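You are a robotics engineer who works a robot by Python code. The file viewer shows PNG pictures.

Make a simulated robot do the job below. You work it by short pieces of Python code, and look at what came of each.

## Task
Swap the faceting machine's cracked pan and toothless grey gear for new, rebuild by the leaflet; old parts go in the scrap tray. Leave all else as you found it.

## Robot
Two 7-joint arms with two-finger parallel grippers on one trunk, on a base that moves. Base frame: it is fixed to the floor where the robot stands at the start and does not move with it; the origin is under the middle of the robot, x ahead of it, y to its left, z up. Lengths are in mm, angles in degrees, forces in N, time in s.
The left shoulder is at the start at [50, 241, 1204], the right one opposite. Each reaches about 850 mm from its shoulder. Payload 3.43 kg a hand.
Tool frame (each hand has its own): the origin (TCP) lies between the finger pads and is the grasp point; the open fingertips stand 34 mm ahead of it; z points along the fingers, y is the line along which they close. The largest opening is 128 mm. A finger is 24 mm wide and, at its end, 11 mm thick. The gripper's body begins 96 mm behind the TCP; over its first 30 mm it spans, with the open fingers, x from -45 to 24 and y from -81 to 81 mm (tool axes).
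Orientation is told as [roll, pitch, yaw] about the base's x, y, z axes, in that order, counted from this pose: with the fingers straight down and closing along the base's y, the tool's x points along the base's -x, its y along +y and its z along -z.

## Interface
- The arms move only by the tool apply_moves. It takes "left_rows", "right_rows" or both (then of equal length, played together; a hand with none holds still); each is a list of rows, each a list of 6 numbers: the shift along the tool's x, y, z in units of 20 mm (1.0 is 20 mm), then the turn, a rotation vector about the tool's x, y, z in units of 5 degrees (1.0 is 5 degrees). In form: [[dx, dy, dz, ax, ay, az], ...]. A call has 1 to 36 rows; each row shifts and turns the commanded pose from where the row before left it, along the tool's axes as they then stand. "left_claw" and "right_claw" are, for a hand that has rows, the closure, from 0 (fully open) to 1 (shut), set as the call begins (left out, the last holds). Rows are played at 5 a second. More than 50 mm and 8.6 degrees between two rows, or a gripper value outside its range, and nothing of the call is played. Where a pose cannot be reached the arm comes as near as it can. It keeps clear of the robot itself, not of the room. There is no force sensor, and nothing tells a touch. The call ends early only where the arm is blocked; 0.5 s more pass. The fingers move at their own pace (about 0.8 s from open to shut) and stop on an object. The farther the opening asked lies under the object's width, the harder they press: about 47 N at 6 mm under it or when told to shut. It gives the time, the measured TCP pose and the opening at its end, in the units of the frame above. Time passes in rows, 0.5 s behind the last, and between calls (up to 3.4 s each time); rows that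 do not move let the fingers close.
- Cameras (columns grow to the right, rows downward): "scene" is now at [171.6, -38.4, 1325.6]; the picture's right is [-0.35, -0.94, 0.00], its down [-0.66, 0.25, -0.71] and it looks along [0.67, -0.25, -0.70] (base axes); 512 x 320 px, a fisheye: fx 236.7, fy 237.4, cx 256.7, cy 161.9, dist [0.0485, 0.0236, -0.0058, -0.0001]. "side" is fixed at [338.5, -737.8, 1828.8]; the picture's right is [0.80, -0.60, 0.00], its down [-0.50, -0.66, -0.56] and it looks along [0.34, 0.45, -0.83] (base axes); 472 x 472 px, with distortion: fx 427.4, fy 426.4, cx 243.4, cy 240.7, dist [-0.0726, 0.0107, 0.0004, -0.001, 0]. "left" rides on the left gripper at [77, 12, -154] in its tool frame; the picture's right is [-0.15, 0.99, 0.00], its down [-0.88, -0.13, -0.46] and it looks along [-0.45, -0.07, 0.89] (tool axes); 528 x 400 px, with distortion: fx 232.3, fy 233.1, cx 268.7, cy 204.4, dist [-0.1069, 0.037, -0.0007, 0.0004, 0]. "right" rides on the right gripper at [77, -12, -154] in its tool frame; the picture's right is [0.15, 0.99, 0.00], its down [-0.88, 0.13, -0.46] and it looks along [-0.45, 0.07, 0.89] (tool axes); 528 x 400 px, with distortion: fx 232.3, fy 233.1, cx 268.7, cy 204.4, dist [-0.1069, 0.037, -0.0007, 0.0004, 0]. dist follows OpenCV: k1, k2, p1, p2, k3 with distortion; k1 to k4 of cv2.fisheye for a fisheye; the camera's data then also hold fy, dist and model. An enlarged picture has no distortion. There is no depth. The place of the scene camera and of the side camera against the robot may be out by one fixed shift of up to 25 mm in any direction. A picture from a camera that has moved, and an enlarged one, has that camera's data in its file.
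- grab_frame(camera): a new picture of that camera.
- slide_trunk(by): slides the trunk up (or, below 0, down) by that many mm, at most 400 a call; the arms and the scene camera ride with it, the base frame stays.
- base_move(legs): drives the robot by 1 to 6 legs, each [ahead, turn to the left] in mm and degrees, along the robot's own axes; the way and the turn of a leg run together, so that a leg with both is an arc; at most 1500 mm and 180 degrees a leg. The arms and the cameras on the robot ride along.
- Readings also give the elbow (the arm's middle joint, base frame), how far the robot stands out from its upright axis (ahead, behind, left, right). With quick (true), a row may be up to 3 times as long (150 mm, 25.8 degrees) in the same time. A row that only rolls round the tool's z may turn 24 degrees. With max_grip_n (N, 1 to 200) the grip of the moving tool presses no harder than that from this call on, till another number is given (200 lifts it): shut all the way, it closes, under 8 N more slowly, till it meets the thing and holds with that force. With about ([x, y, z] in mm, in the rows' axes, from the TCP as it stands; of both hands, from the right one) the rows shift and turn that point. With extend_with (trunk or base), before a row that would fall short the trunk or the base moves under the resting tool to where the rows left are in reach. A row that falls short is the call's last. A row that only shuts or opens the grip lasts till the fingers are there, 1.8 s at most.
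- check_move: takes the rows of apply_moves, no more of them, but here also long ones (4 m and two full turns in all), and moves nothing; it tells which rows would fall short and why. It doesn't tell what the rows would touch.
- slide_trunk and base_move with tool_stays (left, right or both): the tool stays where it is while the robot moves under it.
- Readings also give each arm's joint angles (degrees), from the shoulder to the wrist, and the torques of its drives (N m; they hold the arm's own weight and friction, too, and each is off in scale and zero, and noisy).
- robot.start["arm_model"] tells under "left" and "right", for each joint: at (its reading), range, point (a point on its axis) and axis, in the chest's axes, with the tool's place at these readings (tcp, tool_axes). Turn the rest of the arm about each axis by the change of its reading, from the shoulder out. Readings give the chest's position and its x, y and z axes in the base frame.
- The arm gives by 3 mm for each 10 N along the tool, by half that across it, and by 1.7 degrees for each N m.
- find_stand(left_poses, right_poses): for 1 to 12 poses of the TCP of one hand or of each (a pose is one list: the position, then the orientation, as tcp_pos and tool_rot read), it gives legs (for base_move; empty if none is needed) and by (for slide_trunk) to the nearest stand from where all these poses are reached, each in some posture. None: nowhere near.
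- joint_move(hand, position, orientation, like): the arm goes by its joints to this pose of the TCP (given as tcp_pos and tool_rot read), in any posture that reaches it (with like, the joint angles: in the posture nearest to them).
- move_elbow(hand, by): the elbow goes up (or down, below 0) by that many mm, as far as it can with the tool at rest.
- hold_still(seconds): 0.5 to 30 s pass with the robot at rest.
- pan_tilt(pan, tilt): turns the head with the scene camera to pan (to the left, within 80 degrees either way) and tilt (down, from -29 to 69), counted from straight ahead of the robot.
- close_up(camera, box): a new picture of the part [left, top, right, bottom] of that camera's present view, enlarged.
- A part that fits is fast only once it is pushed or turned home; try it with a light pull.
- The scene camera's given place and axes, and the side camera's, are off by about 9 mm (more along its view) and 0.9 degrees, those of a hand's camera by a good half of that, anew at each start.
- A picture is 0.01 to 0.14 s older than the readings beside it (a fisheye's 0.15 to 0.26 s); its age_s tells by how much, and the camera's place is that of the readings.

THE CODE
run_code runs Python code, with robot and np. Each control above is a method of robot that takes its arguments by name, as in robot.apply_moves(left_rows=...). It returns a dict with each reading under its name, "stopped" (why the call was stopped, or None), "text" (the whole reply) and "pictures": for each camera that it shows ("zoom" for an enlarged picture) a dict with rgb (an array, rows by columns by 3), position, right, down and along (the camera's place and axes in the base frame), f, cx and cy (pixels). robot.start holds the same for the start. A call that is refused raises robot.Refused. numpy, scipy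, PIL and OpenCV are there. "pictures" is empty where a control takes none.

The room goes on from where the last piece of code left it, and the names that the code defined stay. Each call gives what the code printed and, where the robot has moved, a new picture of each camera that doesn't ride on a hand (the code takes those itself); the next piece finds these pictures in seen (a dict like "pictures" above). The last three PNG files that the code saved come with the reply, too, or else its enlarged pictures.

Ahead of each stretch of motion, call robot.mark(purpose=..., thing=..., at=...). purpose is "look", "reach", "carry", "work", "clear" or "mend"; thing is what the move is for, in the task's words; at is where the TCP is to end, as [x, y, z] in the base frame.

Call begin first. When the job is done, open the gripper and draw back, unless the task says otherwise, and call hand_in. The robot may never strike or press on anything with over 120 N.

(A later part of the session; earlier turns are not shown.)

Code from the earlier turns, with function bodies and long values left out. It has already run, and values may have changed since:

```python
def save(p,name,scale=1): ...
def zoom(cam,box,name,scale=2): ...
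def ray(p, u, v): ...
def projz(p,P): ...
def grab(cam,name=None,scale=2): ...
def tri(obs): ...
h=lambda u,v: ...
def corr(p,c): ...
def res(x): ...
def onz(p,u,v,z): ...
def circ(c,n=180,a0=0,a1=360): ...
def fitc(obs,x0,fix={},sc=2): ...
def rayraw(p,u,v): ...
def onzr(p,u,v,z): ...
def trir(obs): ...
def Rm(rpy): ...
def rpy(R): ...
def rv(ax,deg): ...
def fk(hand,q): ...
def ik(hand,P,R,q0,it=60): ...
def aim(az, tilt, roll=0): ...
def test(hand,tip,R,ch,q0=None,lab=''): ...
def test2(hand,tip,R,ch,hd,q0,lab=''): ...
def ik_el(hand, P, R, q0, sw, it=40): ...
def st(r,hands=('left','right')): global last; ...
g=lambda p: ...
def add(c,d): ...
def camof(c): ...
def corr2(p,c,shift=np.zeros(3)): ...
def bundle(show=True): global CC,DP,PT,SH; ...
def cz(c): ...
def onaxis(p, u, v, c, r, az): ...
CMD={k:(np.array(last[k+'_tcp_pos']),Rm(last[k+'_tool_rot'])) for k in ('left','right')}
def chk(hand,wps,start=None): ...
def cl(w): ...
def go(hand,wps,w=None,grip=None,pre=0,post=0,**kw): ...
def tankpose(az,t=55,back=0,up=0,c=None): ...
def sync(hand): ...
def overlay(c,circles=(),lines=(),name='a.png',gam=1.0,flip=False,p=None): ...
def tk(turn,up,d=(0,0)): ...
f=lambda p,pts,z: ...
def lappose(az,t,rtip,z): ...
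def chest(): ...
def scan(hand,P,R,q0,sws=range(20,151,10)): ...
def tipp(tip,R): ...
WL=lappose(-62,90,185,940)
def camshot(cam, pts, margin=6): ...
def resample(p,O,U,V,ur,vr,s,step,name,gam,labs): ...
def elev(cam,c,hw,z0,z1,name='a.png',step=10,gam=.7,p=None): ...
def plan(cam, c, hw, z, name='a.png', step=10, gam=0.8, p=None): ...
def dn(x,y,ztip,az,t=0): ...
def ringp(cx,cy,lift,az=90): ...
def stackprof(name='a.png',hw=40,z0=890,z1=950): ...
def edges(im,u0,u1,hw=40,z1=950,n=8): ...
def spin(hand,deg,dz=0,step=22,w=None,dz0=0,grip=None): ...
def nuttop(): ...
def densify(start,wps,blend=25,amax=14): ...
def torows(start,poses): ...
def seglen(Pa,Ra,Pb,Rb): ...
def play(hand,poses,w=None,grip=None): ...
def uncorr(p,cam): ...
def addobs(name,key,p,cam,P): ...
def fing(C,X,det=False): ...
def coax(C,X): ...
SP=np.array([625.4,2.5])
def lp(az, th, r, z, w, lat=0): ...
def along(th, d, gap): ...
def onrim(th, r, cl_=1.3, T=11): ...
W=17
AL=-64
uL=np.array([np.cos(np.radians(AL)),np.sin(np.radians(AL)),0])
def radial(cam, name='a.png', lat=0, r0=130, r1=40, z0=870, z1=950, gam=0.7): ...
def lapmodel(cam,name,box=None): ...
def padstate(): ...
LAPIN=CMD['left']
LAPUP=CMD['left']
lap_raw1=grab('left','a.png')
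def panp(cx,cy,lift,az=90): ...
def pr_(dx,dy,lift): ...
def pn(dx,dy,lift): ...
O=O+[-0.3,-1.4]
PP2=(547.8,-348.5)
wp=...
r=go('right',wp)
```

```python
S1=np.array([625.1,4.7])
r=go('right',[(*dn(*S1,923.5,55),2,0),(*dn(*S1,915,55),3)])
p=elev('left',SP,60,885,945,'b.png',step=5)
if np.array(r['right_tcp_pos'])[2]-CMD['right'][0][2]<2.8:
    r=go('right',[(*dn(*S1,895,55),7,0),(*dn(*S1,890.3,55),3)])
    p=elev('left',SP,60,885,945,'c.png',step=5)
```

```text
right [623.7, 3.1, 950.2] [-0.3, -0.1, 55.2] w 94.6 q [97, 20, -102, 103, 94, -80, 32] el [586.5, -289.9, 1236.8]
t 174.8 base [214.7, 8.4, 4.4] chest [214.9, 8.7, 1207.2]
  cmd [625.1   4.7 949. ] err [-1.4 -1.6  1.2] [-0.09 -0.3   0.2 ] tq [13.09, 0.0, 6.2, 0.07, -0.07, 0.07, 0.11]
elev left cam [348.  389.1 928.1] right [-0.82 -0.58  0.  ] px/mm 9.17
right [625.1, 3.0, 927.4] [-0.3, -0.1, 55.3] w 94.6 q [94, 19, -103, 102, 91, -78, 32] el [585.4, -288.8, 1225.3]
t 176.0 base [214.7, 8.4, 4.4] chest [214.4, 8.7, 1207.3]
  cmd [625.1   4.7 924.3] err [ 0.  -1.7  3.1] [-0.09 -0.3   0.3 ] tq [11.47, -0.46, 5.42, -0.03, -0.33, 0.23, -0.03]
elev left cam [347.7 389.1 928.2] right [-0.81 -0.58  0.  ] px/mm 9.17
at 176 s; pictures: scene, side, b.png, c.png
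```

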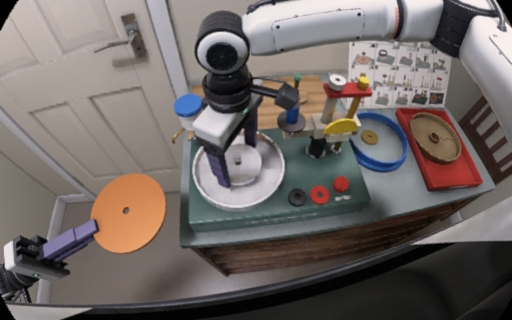

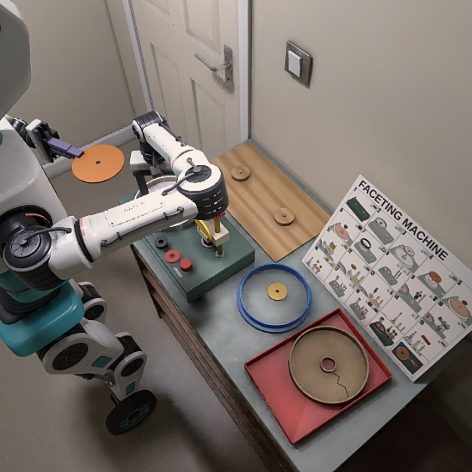

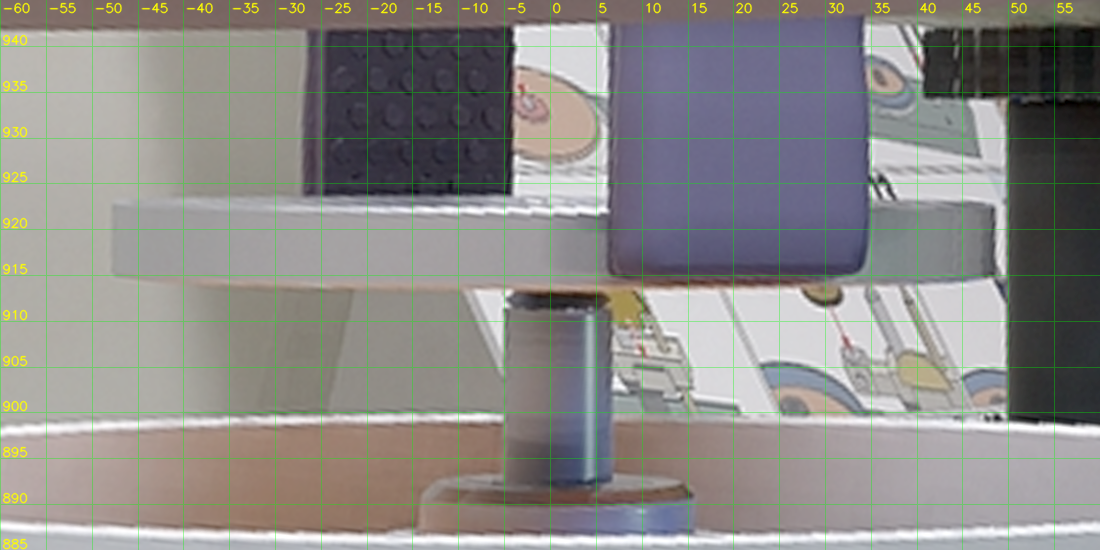

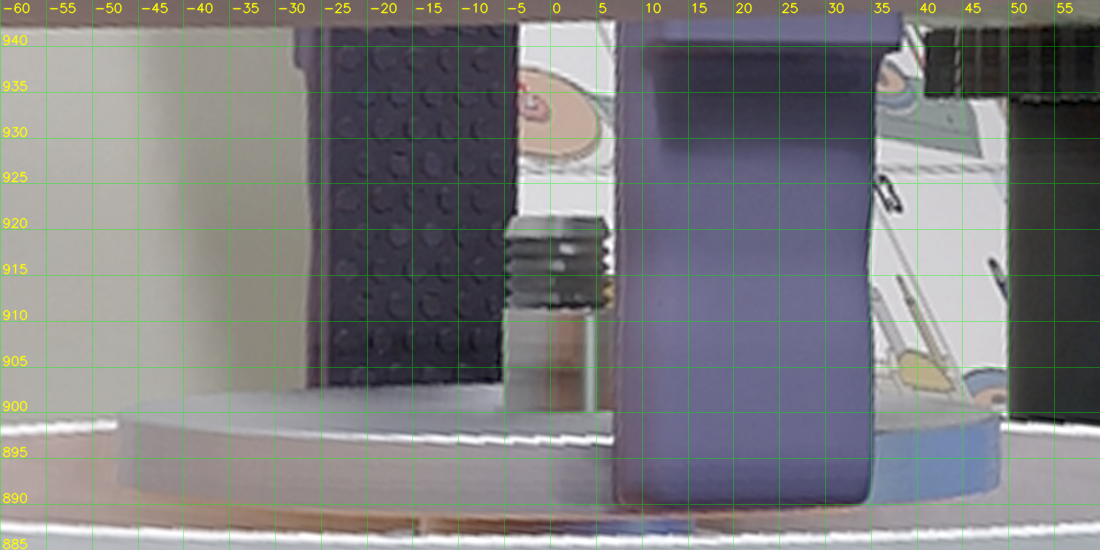

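```python
robot.mark(purpose='clear',thing='platen',at=dn(*S1,935,55)[0].round(1).tolist())
r=go('right',[(*dn(*S1,938,55),20)],w=108,pre=2)
WP2=(543.0,-151.5)
robot.mark(purpose='reach',thing='red washer',at=dn(*WP2,871,90)[0].round(1).tolist())
r=go('right',[(*dn(556,-45,938,66),36,30),(*dn(*WP2,925,90),42,20),(*dn(*WP2,884,90),20)],w=54)
p=plan('right',WP2,45,875,'a.png',step=5)
p=plan('scene',SP,110,899.8,'b.png')
lap_raw2=grab('left','c.png')
print(np.abs(lap_raw2['rgb'][90:190,245:275].astype(float)-lap_raw1['rgb'][90:190,245:275]).mean())
```

```text
right [622.9, 3.1, 972.4] [-0.3, -0.1, 55.2] w 108.8 q [100, 20, -100, 103, 97, -81, 31] el [584.9, -291.9, 1252.1]
t 177.8 base [214.7, 8.4, 4.4] chest [213.8, 8.5, 1202.1]
  cmd [625.1   4.7 972. ] err [-2.2 -1.6  0.4] [-0.09 -0.3   0.2 ] tq [12.41, 0.2, 5.91, -0.23, -0.04, -0.01, 0.04]
right [543.1, -152.7, 919.6] [0.0, 0.0, 90.4] w 54.4 q [95, 52, -107, 134, 83, -78, -4] el [507.0, -443.7, 1215.0]
t 180.3 base [214.7, 8.4, 4.4] chest [214.4, 9.8, 1207.1]
  cmd [ 543.  -151.5  918. ] err [ 0.1 -1.2  1.6] [0.  0.  0.4] tq [8.58, -0.73, 4.63, 0.65, -0.17, 0.05, 0.01]
plan right cam [ 549.7 -232.6 1077.4] px/mm 10.0
plan scene cam [ 362.1   -6.3 1301.7] px/mm 4.09
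5.698777777777778
at 180 s; pictures: scene, side, a.png, b.png, c.png
```

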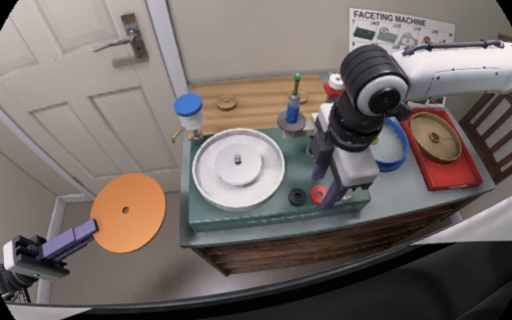

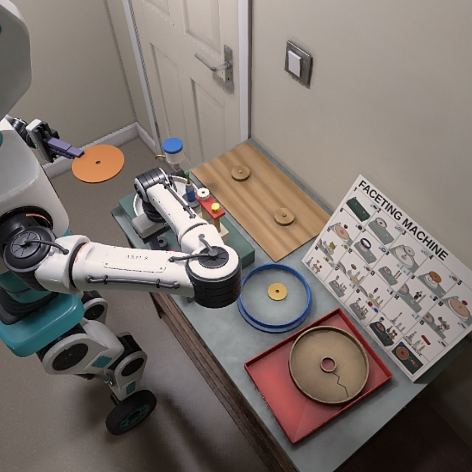

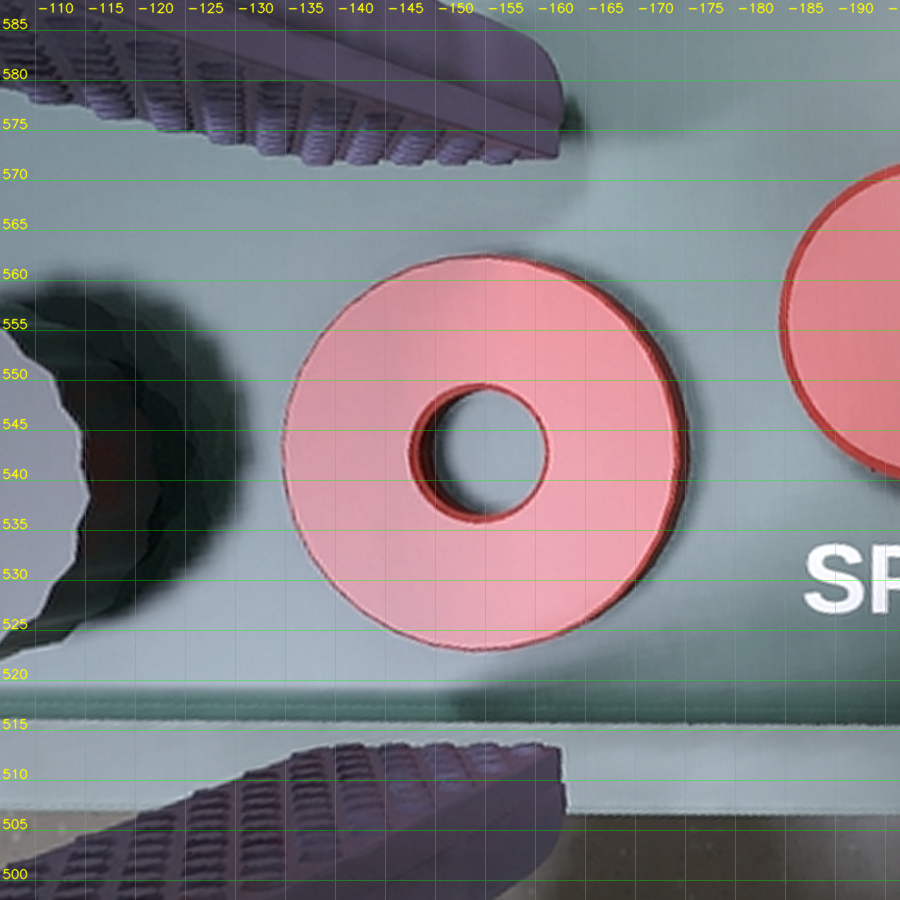

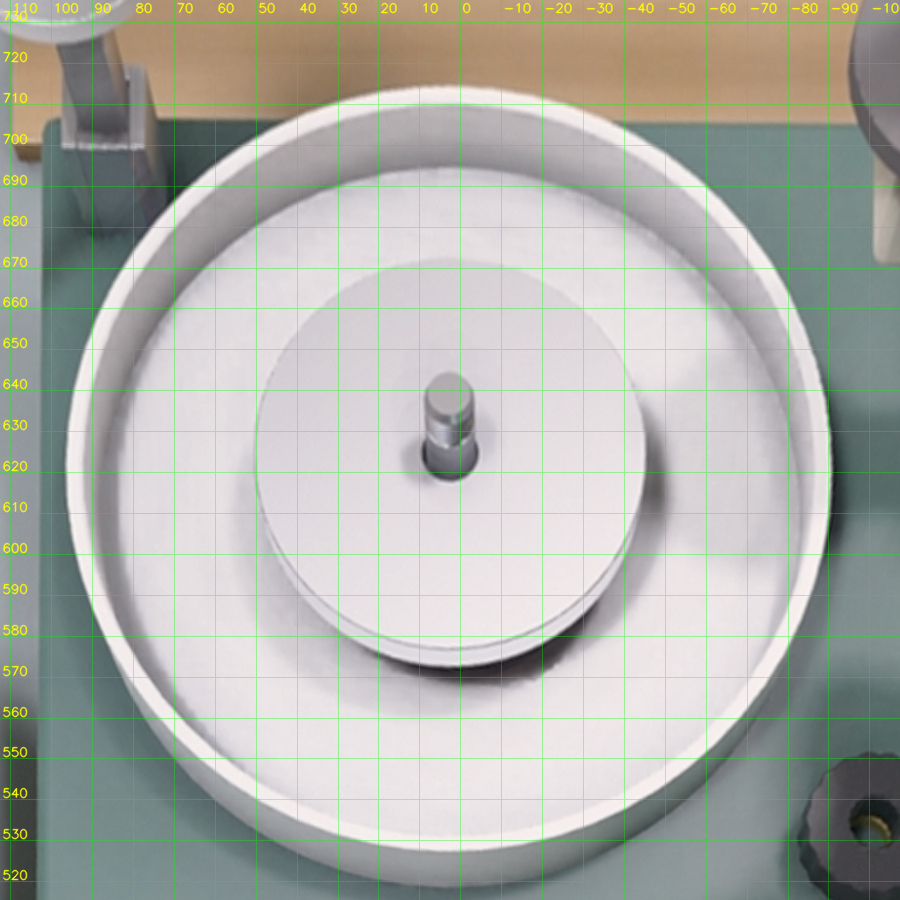

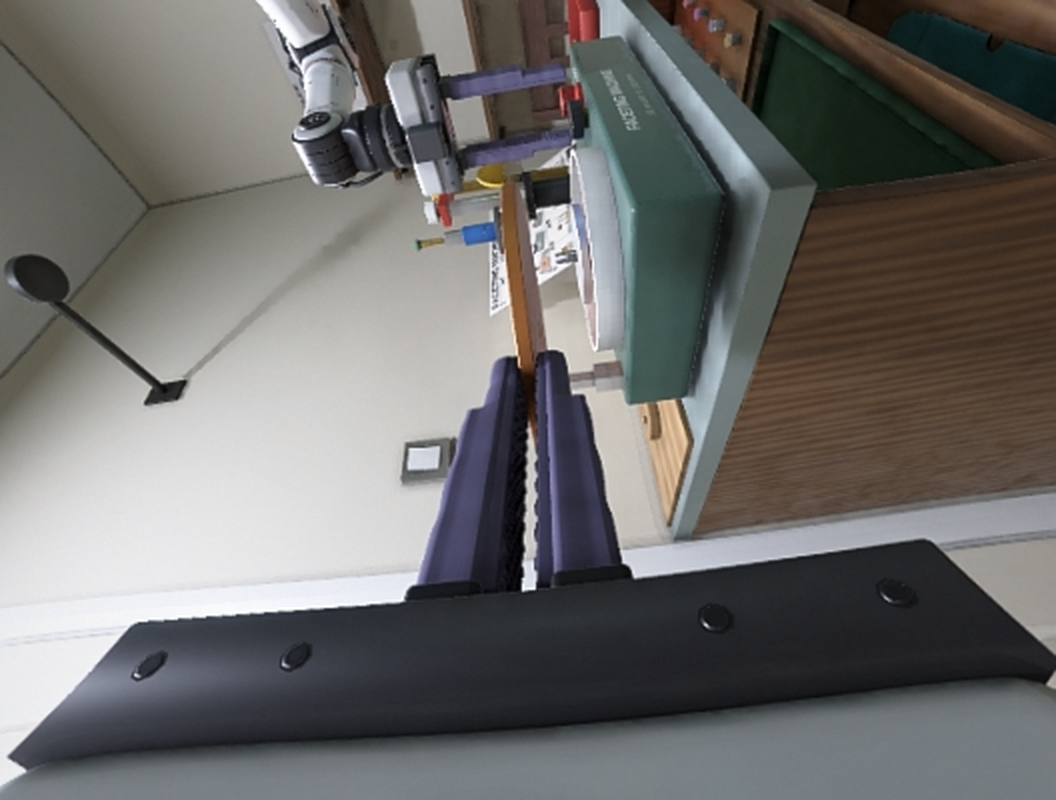

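```python
robot.mark(purpose='carry',thing='orange lap',at=LAPIN[0].round(1).tolist())
r=go('left',[(*lp(AL,0,80,936,5.5),20,12),(*LAPUP,10)],amax=3);padstate()
pb=elev('left',SP,30,905,945,'b.png',step=5)
pc=plan('scene',SP,25,921,'c.png',step=5)
p=plan('scene',SP,90,932.5,'a.png',step=10)
```

```text
left [583.6, 86.0, 931.4] [-90.1, 0.3, 25.9] w 5.8 q [38, 60, -87, 114, -144, -26, -80] el [333.6, 519.4, 1073.6]
t 184.1 base [214.7, 8.4, 4.4] chest [214.6, 9.5, 1207.1]
  cmd [584.4  86.5 931.8] err [-0.8 -0.5 -0.4] [-0.22  0.23 -0.1 ] tq [10.0, 1.45, 8.41, 8.69, 0.38, -4.07, -0.05]
pad tip r 59.4 z 928.6 th -0.1 lat -1.0 gap under lap -28.7 over rim 23.4
elev left cam [449.6 182.2 919.1] right [-0.72 -0.69  0.  ] px/mm 18.33
plan scene cam [ 362.3   -6.6 1301.7] px/mm 18.0
plan scene cam [ 362.3   -6.6 1301.7] px/mm 5.0
at 184 s; pictures: scene, side, b.png, c.png, a.png
```

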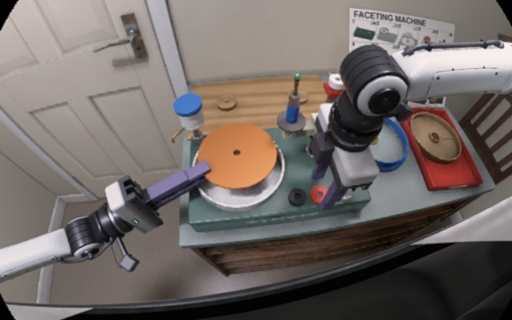

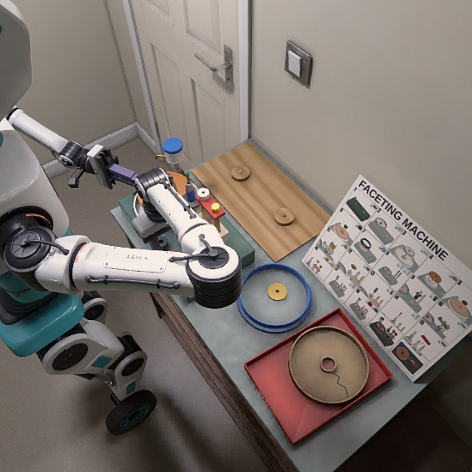

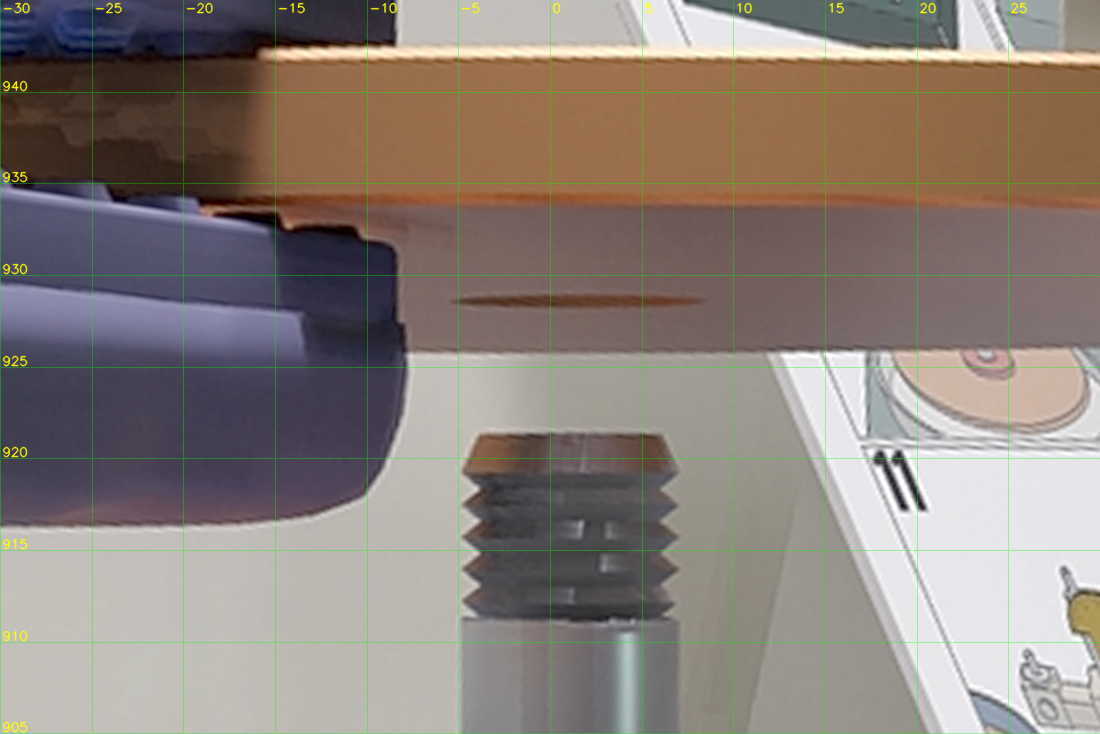

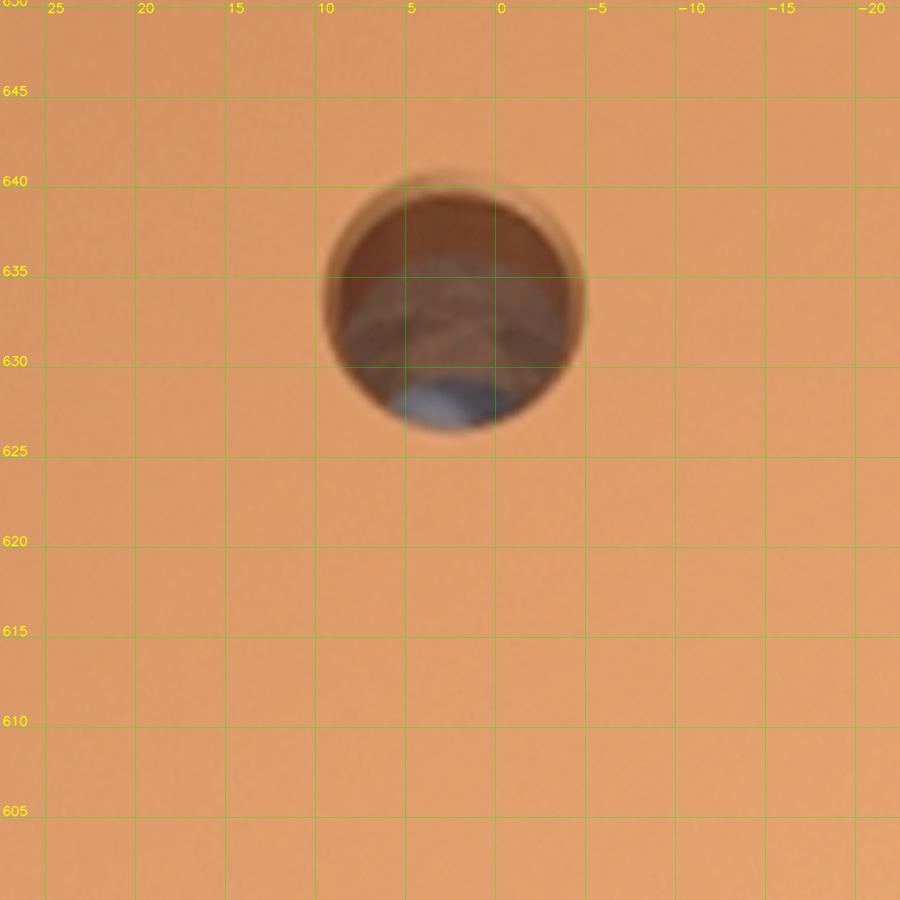

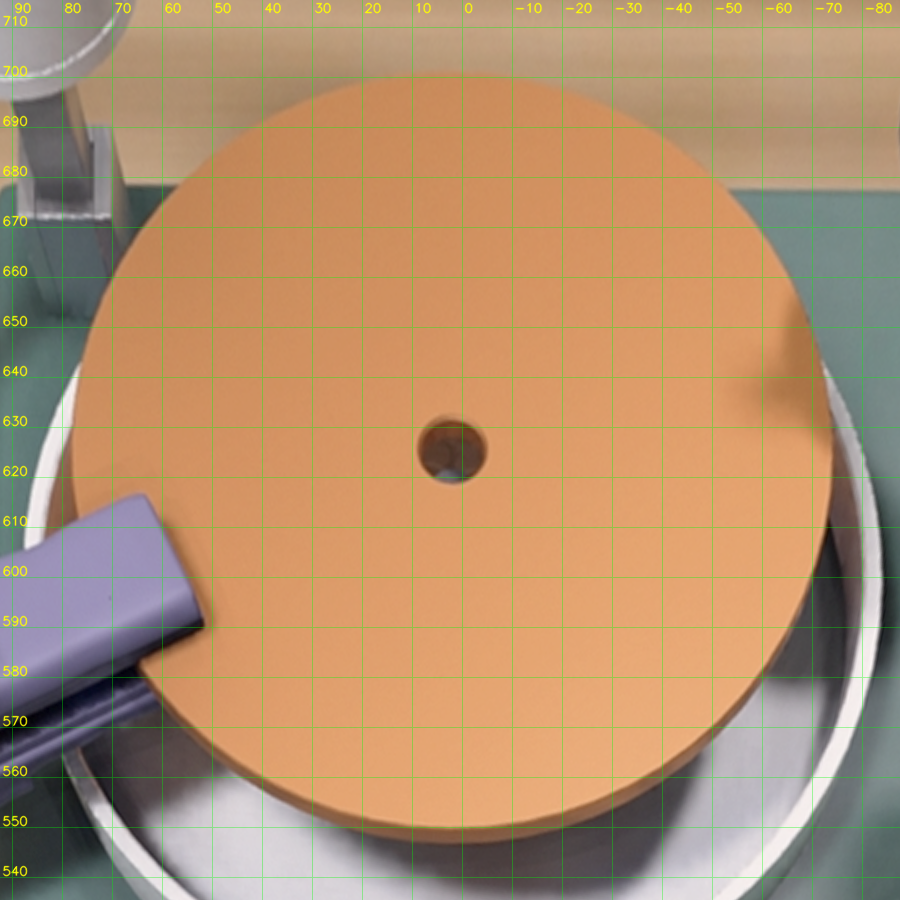

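```python
dL=np.array([0.3,0.4,0])
sh=lambda p:(p[0]+dL,p[1])
r=go('left',[(*sh(lp(AL,0,59.5,916,5.5)),3)]);padstate()
pb=elev('left',SP,90,875,945,'b.png',step=5)
if np.array(r['left_tcp_pos'])[2]-CMD['left'][0][2]<1.0:
    r=go('left',[(*sh((LAPIN[0]+[0,0,-0.8],LAPIN[1])),4)]);padstate()
    pb=elev('left',SP,90,875,945,'c.png',step=5)
```

```text
left [583.6, 87.5, 917.8] [-90.1, 0.3, 25.9] w 5.8 q [37, 59, -87, 112, -145, -27, -80] el [333.8, 514.7, 1064.8]
t 185.6 base [214.7, 8.4, 4.4] chest [214.6, 9.5, 1207.1]
  cmd [584.7  86.9 918.8] err [-1.1  0.6 -1. ] [-0.22  0.23 -0.1 ] tq [10.15, 2.53, 8.19, 9.06, 0.39, -4.06, -0.01]
pad tip r 60.7 z 915.0 th -0.1 lat -0.4 gap under lap -15.1 over rim 9.8
elev left cam [450.5 182.5 906.3] right [-0.73 -0.69  0.  ] px/mm 6.11
left [584.1, 87.3, 914.2] [-87.3, 0.2, 25.9] w 5.8 q [38, 60, -88, 113, -145, -24, -80] el [333.8, 517.6, 1069.7]
t 186.6 base [214.7, 8.4, 4.4] chest [214.5, 9.7, 1207.1]
  cmd [584.9  86.5 914.6] err [-0.8  0.8 -0.4] [-0.36  0.05 -0.1 ] tq [10.7, 1.4, 8.29, 8.93, 0.36, -3.93, -0.03]
pad tip r 60.5 z 909.7 th 2.7 lat -0.0 gap under lap -10.6 over rim 6.0
elev left cam [449.6 182.  908.1] right [-0.72 -0.69  0.  ] px/mm 6.11
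at 187 s; pictures: scene, side, b.png, c.png
```

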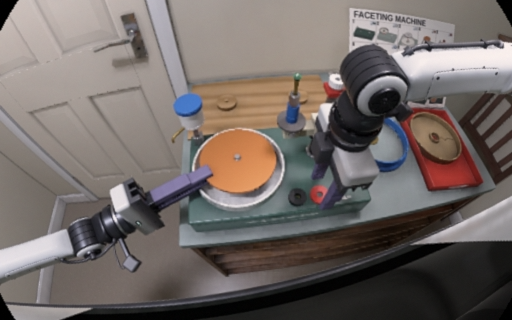

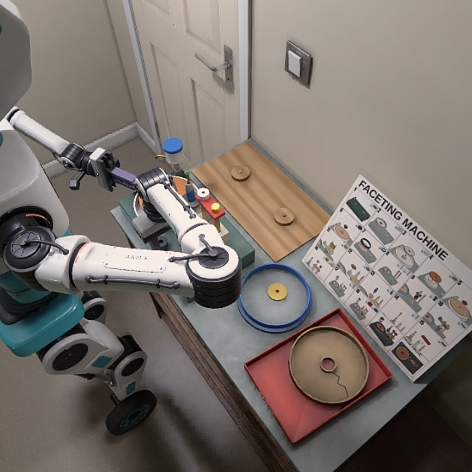

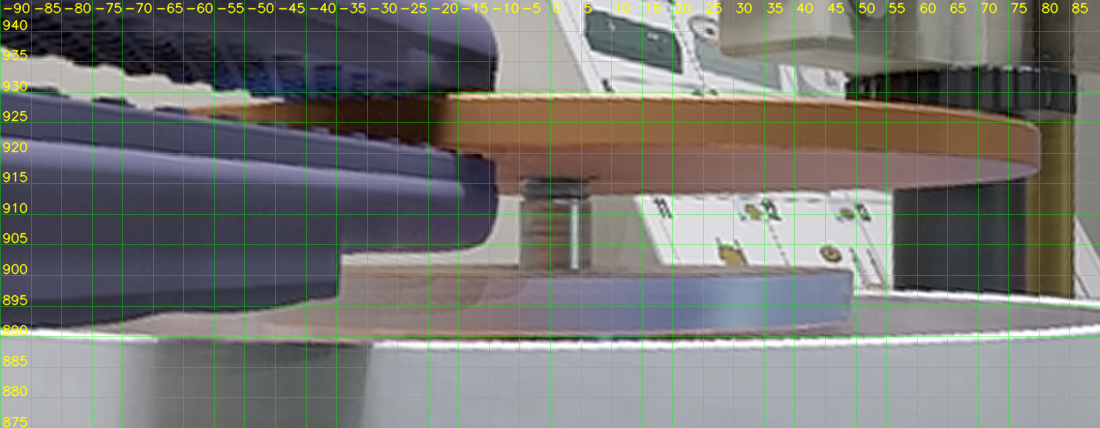

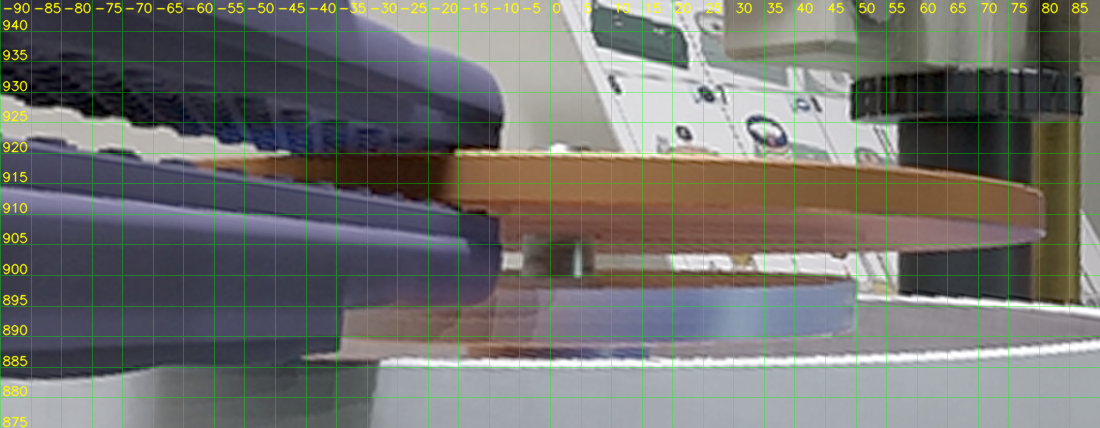

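```python
padstate()
p=elev('right',SP,110,870,960,'a.png',10)
p=plan('scene',SP,120,905,'b.png',20)
p=lapmodel('left','c.png')
```

```text
pad tip r 60.5 z 909.7 th 2.7 lat -0.0 gap under lap -10.6 over rim 6.0
elev right cam [ 550.3 -233.2 1077.5] right [ 0.96 -0.28  0.  ] px/mm 5.0
plan scene cam [ 362.2   -6.4 1301.7] px/mm 3.75
at 187 s; pictures: a.png, b.png, c.png
```

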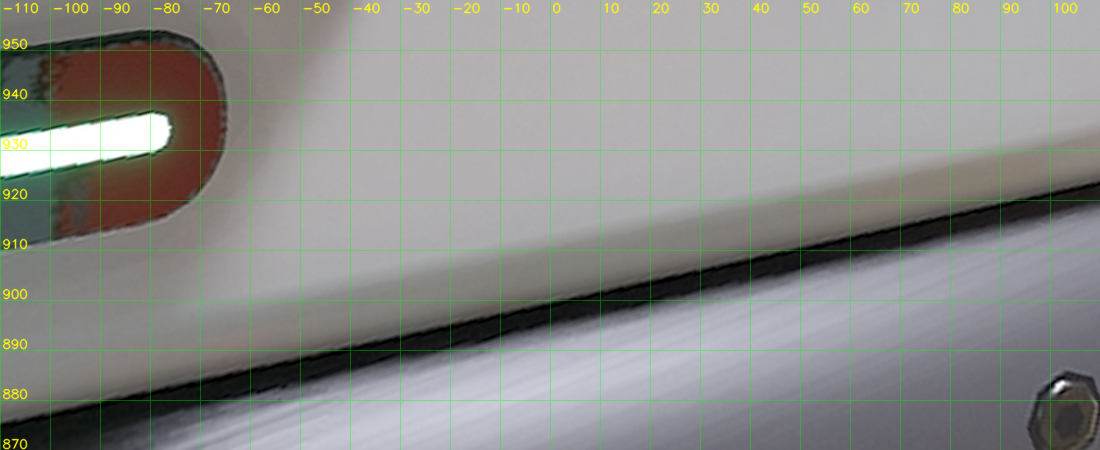

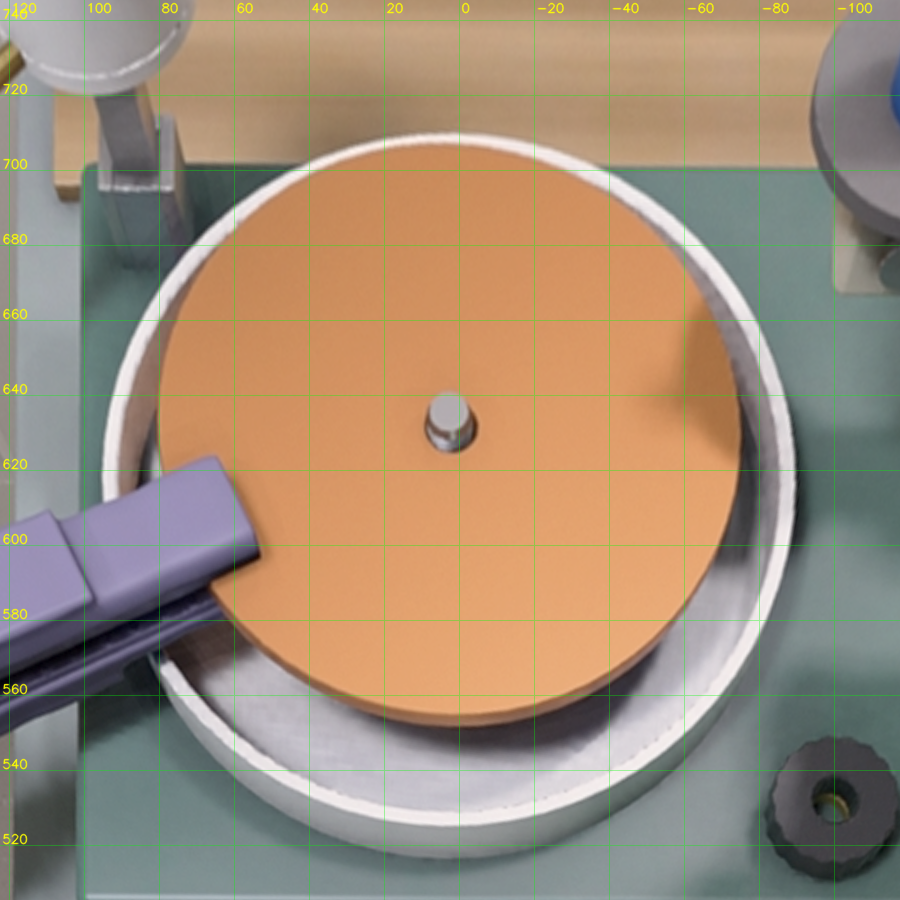

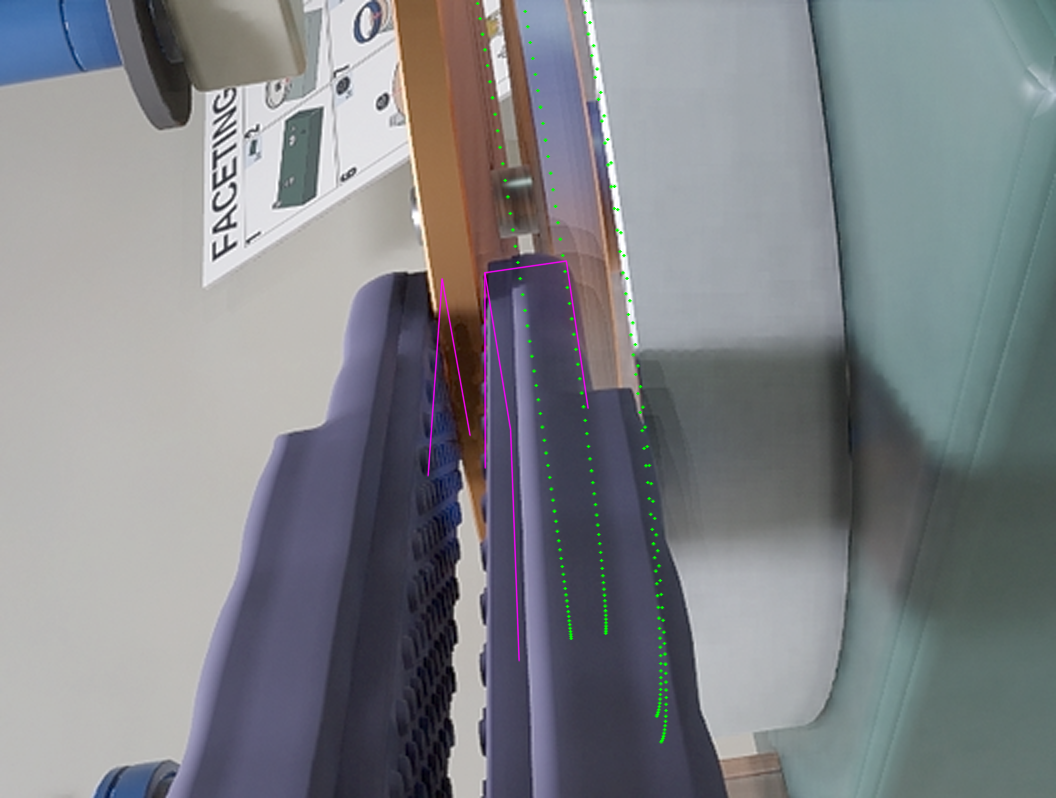

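```python
P,R=CMD['left'];T=P+R@np.array([0,2.9,34]);print('cmd pad tip r',-(T[:2]-SP)@uL[:2],'z',T[2],'lat',(T[:2]-SP)@np.cross([0,0,1.],uL)[:2])
print(LAPIN[0],LAPUP[0] if isinstance(LAPUP,tuple) else LAPUP)
r0=-(T[:2]-SP)@uL[:2];z0=T[2];lat0=(T[:2]-SP)@np.cross([0,0,1.],uL)[:2]
A=lp(AL,4.5,r0,z0-1.8,5.8,lat0)
print(A[0])
robot.mark(purpose='carry',thing='lap',at=A[0].tolist())
last=go('left',[(*A,2)])
padstate()
p=lapmodel('left','c.png')
```

```text
cmd pad tip r 59.434924919522494 z 909.879735018497 lat 0.44498667260534164
[584.62773591  86.09552969 915.35518318] [584.41229778  86.53724333 931.75      ]
[584.98646534  86.37511651 913.63840454]
left [583.9, 87.1, 914.0] [-85.8, 0.1, 26.2] w 5.8 q [39, 60, -87, 114, -145, -22, -80] el [334.6, 516.6, 1070.1]
t 187.6 base [214.7, 8.4, 4.4] chest [214.4, 9.8, 1207.1]
  cmd [585.   86.4 913.6] err [-1.1  0.7  0.4] [-0.31 -0.04  0.2 ] tq [9.88, 1.6, 7.91, 8.97, 0.26, -3.79, 0.0]
pad tip r 60.5 z 908.6 th 4.2 lat -0.1 gap under lap -9.9 over rim 5.7
at 188 s; pictures: scene, side, c.png
```

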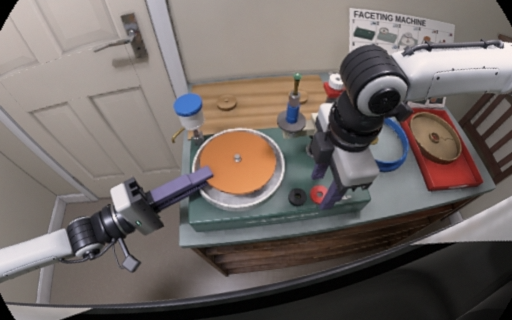

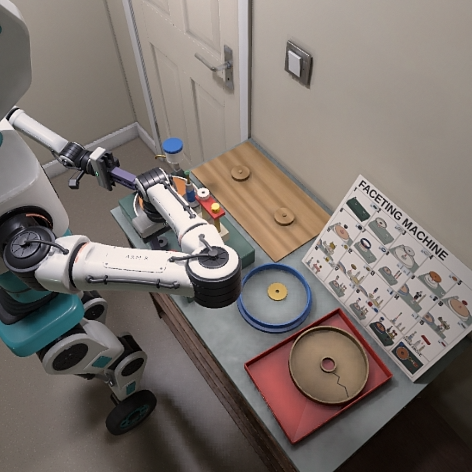

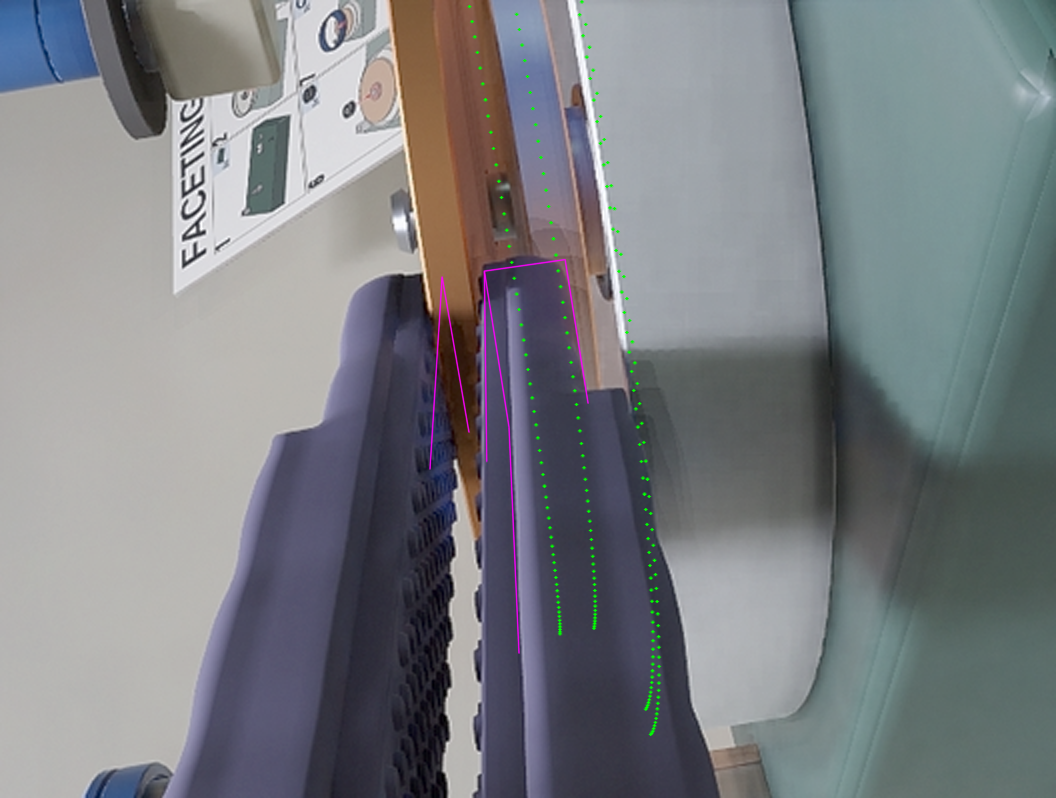

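```python
S=[(4.5,*onrim(4.5,60.0,1.7)),(11,*onrim(11,62.5,1.4)),(20,*onrim(20,65.5,1.2)),(28,*onrim(28,68.5,1.0)),(35,*along(35,6.5,2.0))]
for s in S: print(np.round(s,1), lp(AL,*s,W)[0].round(1))
robot.mark(purpose='clear',thing='lap',at=lp(AL,*S[-1],W)[0].tolist())
last=go('left',[(*lp(AL,*S[0],W),3)],w=W,post=1)
padstate()
p=lapmodel('left','c.png')
```

```text
[  4.5  60.  904.4] [584.5  86.3 915.6]
[ 11.   62.5 901.3] [584.1  87.2 916.1]
[ 20.   65.5 897.9] [584.   87.5 917.6]
[ 28.   68.5 895.9] [584.   87.5 919.4]
[ 35.   71.8 894.4] [583.8  87.7 920.9]
left [583.0, 84.0, 917.6] [-85.7, 0.2, 26.2] w 17.1 q [39, 60, -87, 115, -144, -21, -80] el [336.7, 520.0, 1074.0]
t 188.6 base [214.7, 8.4, 4.4] chest [214.1, 9.5, 1207.1]
  cmd [584.5  86.3 915.6] err [-1.5 -2.3  2. ] [-0.27  0.09  0.2 ] tq [7.03, 3.15, 5.2, 5.31, 0.1, -1.58, -0.04]
pad tip r 58.6 z 906.5 th 4.3 lat -2.3 gap under lap -8.0 over rim 3.8
at 189 s; pictures: scene, side, c.png
```

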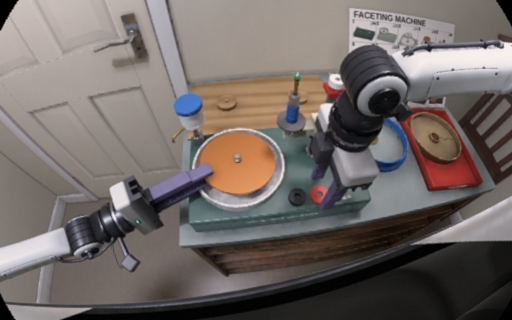

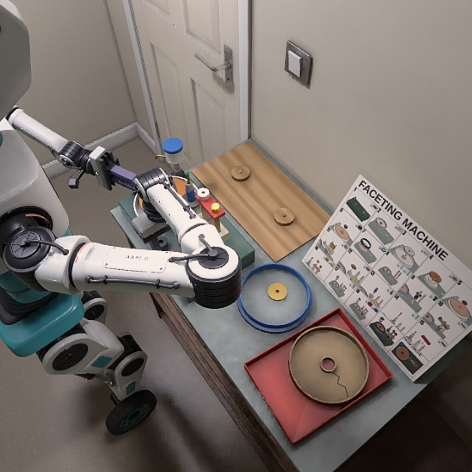

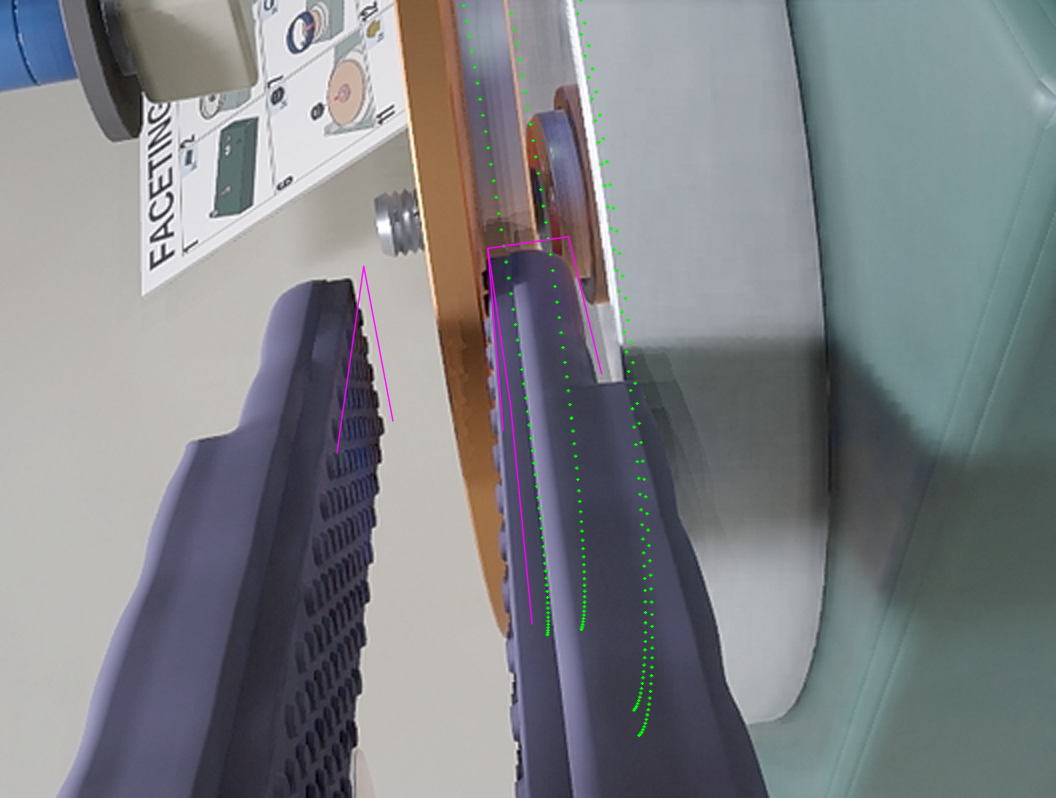

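```python
wps=[(*lp(AL,*s,W),22) for s in S[1:]]+[(*lp(AL,35,*along(35,-2,1.9),W),6)]
robot.mark(purpose='clear',thing='lap',at=wps[-1][0].tolist())
last=go('left',wps,amax=4)
padstate()
p=lapmodel('left','c.png')
p=plan('scene',SP,120,905,'b.png',20)
```

```text
left [578.9, 96.0, 926.3] [-55.3, 0.3, 26.3] w 16.7 q [68, 63, -100, 131, -128, 20, -78] el [370.0, 530.8, 1143.8]
t 192.2 base [214.7, 8.4, 4.4] chest [213.7, 8.7, 1206.6]
  cmd [580.8  93.9 925.9] err [-1.9  2.1  0.4] [-0.4   0.14  0.3 ] tq [7.54, 1.44, 4.93, 3.45, -0.14, -0.85, 0.0]
pad tip r 81.2 z 900.1 th 34.7 lat -0.8 gap under lap 2.7 over rim -0.7
plan scene cam [ 361.6   -6.6 1301.2] px/mm 3.75
at 192 s; pictures: scene, side, c.png, b.png
```

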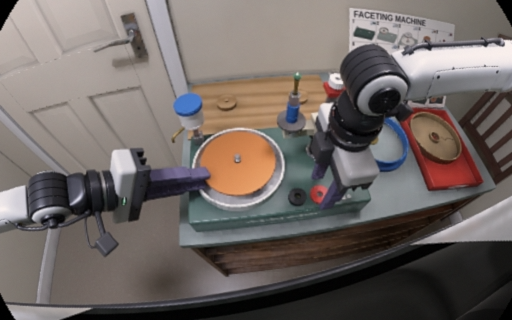

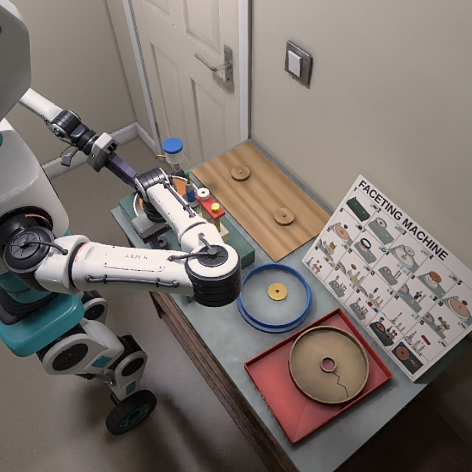

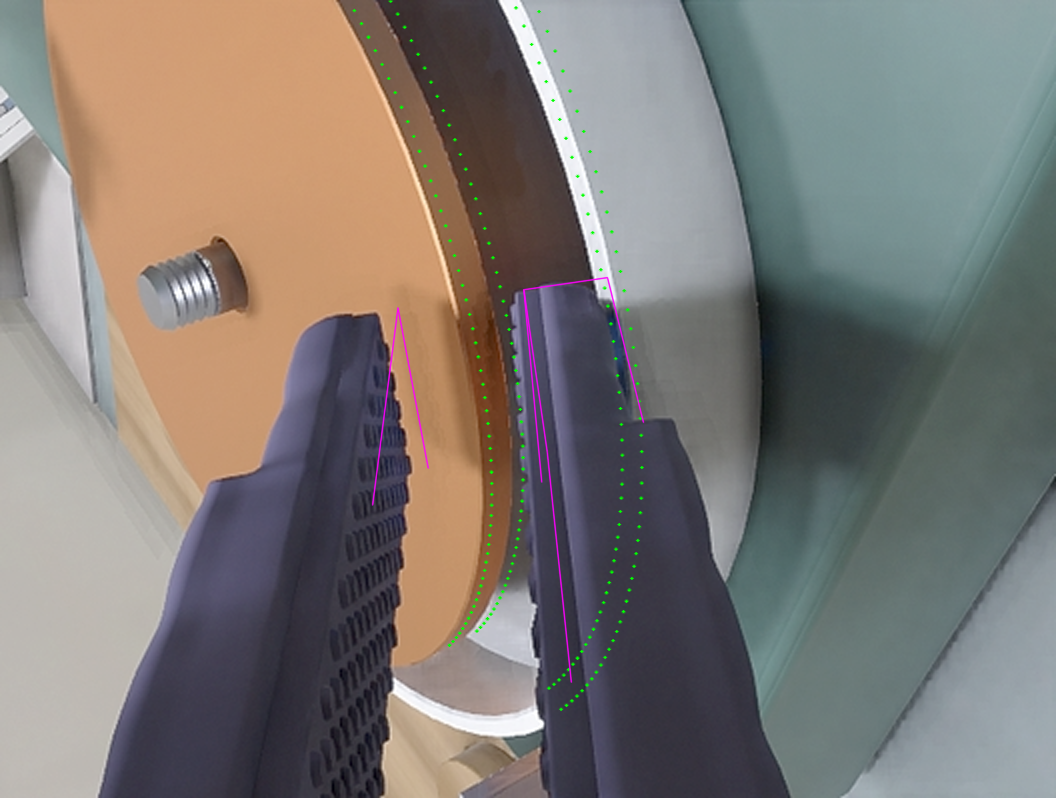

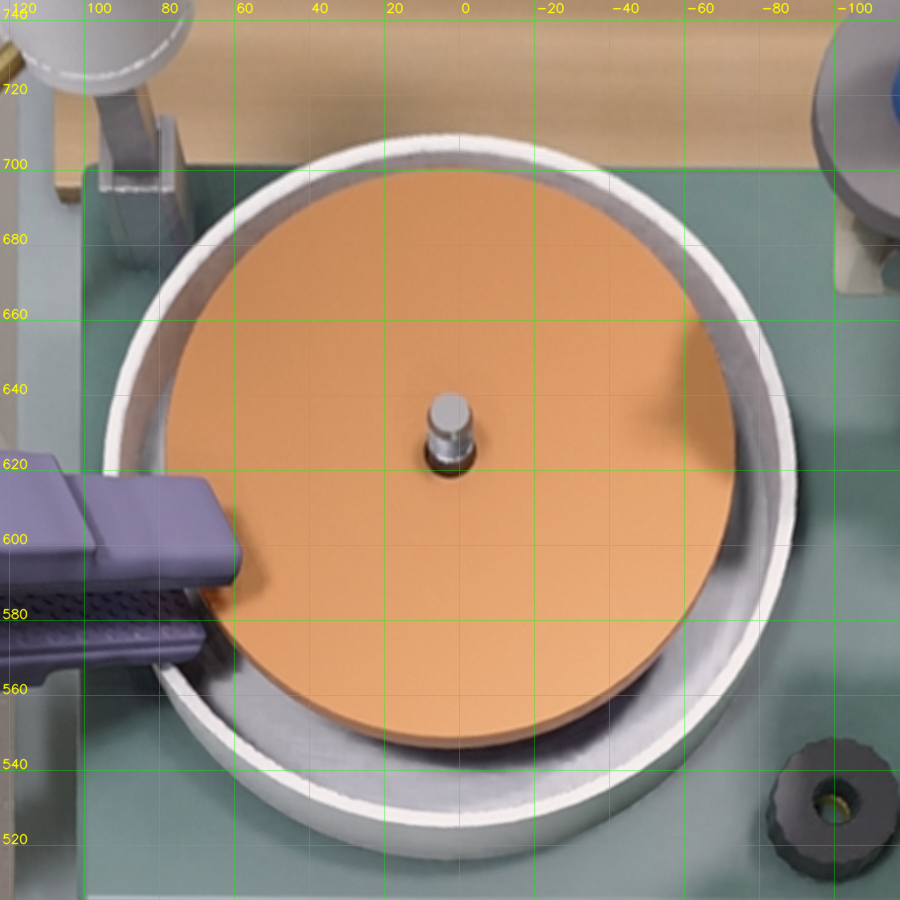

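```python
wps=[(*lp(AL,35,*along(35,-35,1.2),W),12),(*lp(AL,18,145,935,W),22),(*WL,22)]
robot.mark(purpose='clear',thing='lap',at=WL[0].tolist())
last=go('left',wps)
p=elev('left',SP,110,865,950,'a.png',10)
p=plan('right',(543,-153),45,875,'b.png',5)
print(last['right_tcp_pos'],last['right_tool_rot'])
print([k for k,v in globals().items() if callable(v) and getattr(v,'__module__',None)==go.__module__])
```

```text
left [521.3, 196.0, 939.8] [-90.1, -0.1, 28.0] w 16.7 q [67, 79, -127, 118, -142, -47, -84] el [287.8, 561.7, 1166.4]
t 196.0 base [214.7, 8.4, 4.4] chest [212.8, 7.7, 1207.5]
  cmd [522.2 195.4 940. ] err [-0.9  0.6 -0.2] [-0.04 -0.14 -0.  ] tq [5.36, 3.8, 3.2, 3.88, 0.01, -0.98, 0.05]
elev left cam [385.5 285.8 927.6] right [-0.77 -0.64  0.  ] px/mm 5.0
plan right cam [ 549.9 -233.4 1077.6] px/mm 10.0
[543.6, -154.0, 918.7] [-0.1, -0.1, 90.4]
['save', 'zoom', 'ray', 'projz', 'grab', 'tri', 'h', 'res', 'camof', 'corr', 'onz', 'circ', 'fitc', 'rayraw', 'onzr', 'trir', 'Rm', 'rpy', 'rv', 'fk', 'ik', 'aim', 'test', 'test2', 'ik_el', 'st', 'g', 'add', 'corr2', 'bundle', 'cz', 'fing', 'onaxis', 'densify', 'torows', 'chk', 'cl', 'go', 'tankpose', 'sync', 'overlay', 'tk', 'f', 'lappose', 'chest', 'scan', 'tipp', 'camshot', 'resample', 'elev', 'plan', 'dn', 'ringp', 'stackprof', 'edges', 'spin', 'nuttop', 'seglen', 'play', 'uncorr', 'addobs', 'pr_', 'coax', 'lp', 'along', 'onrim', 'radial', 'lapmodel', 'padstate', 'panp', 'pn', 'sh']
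at 196 s; pictures: scene, side, a.png, b.png
```

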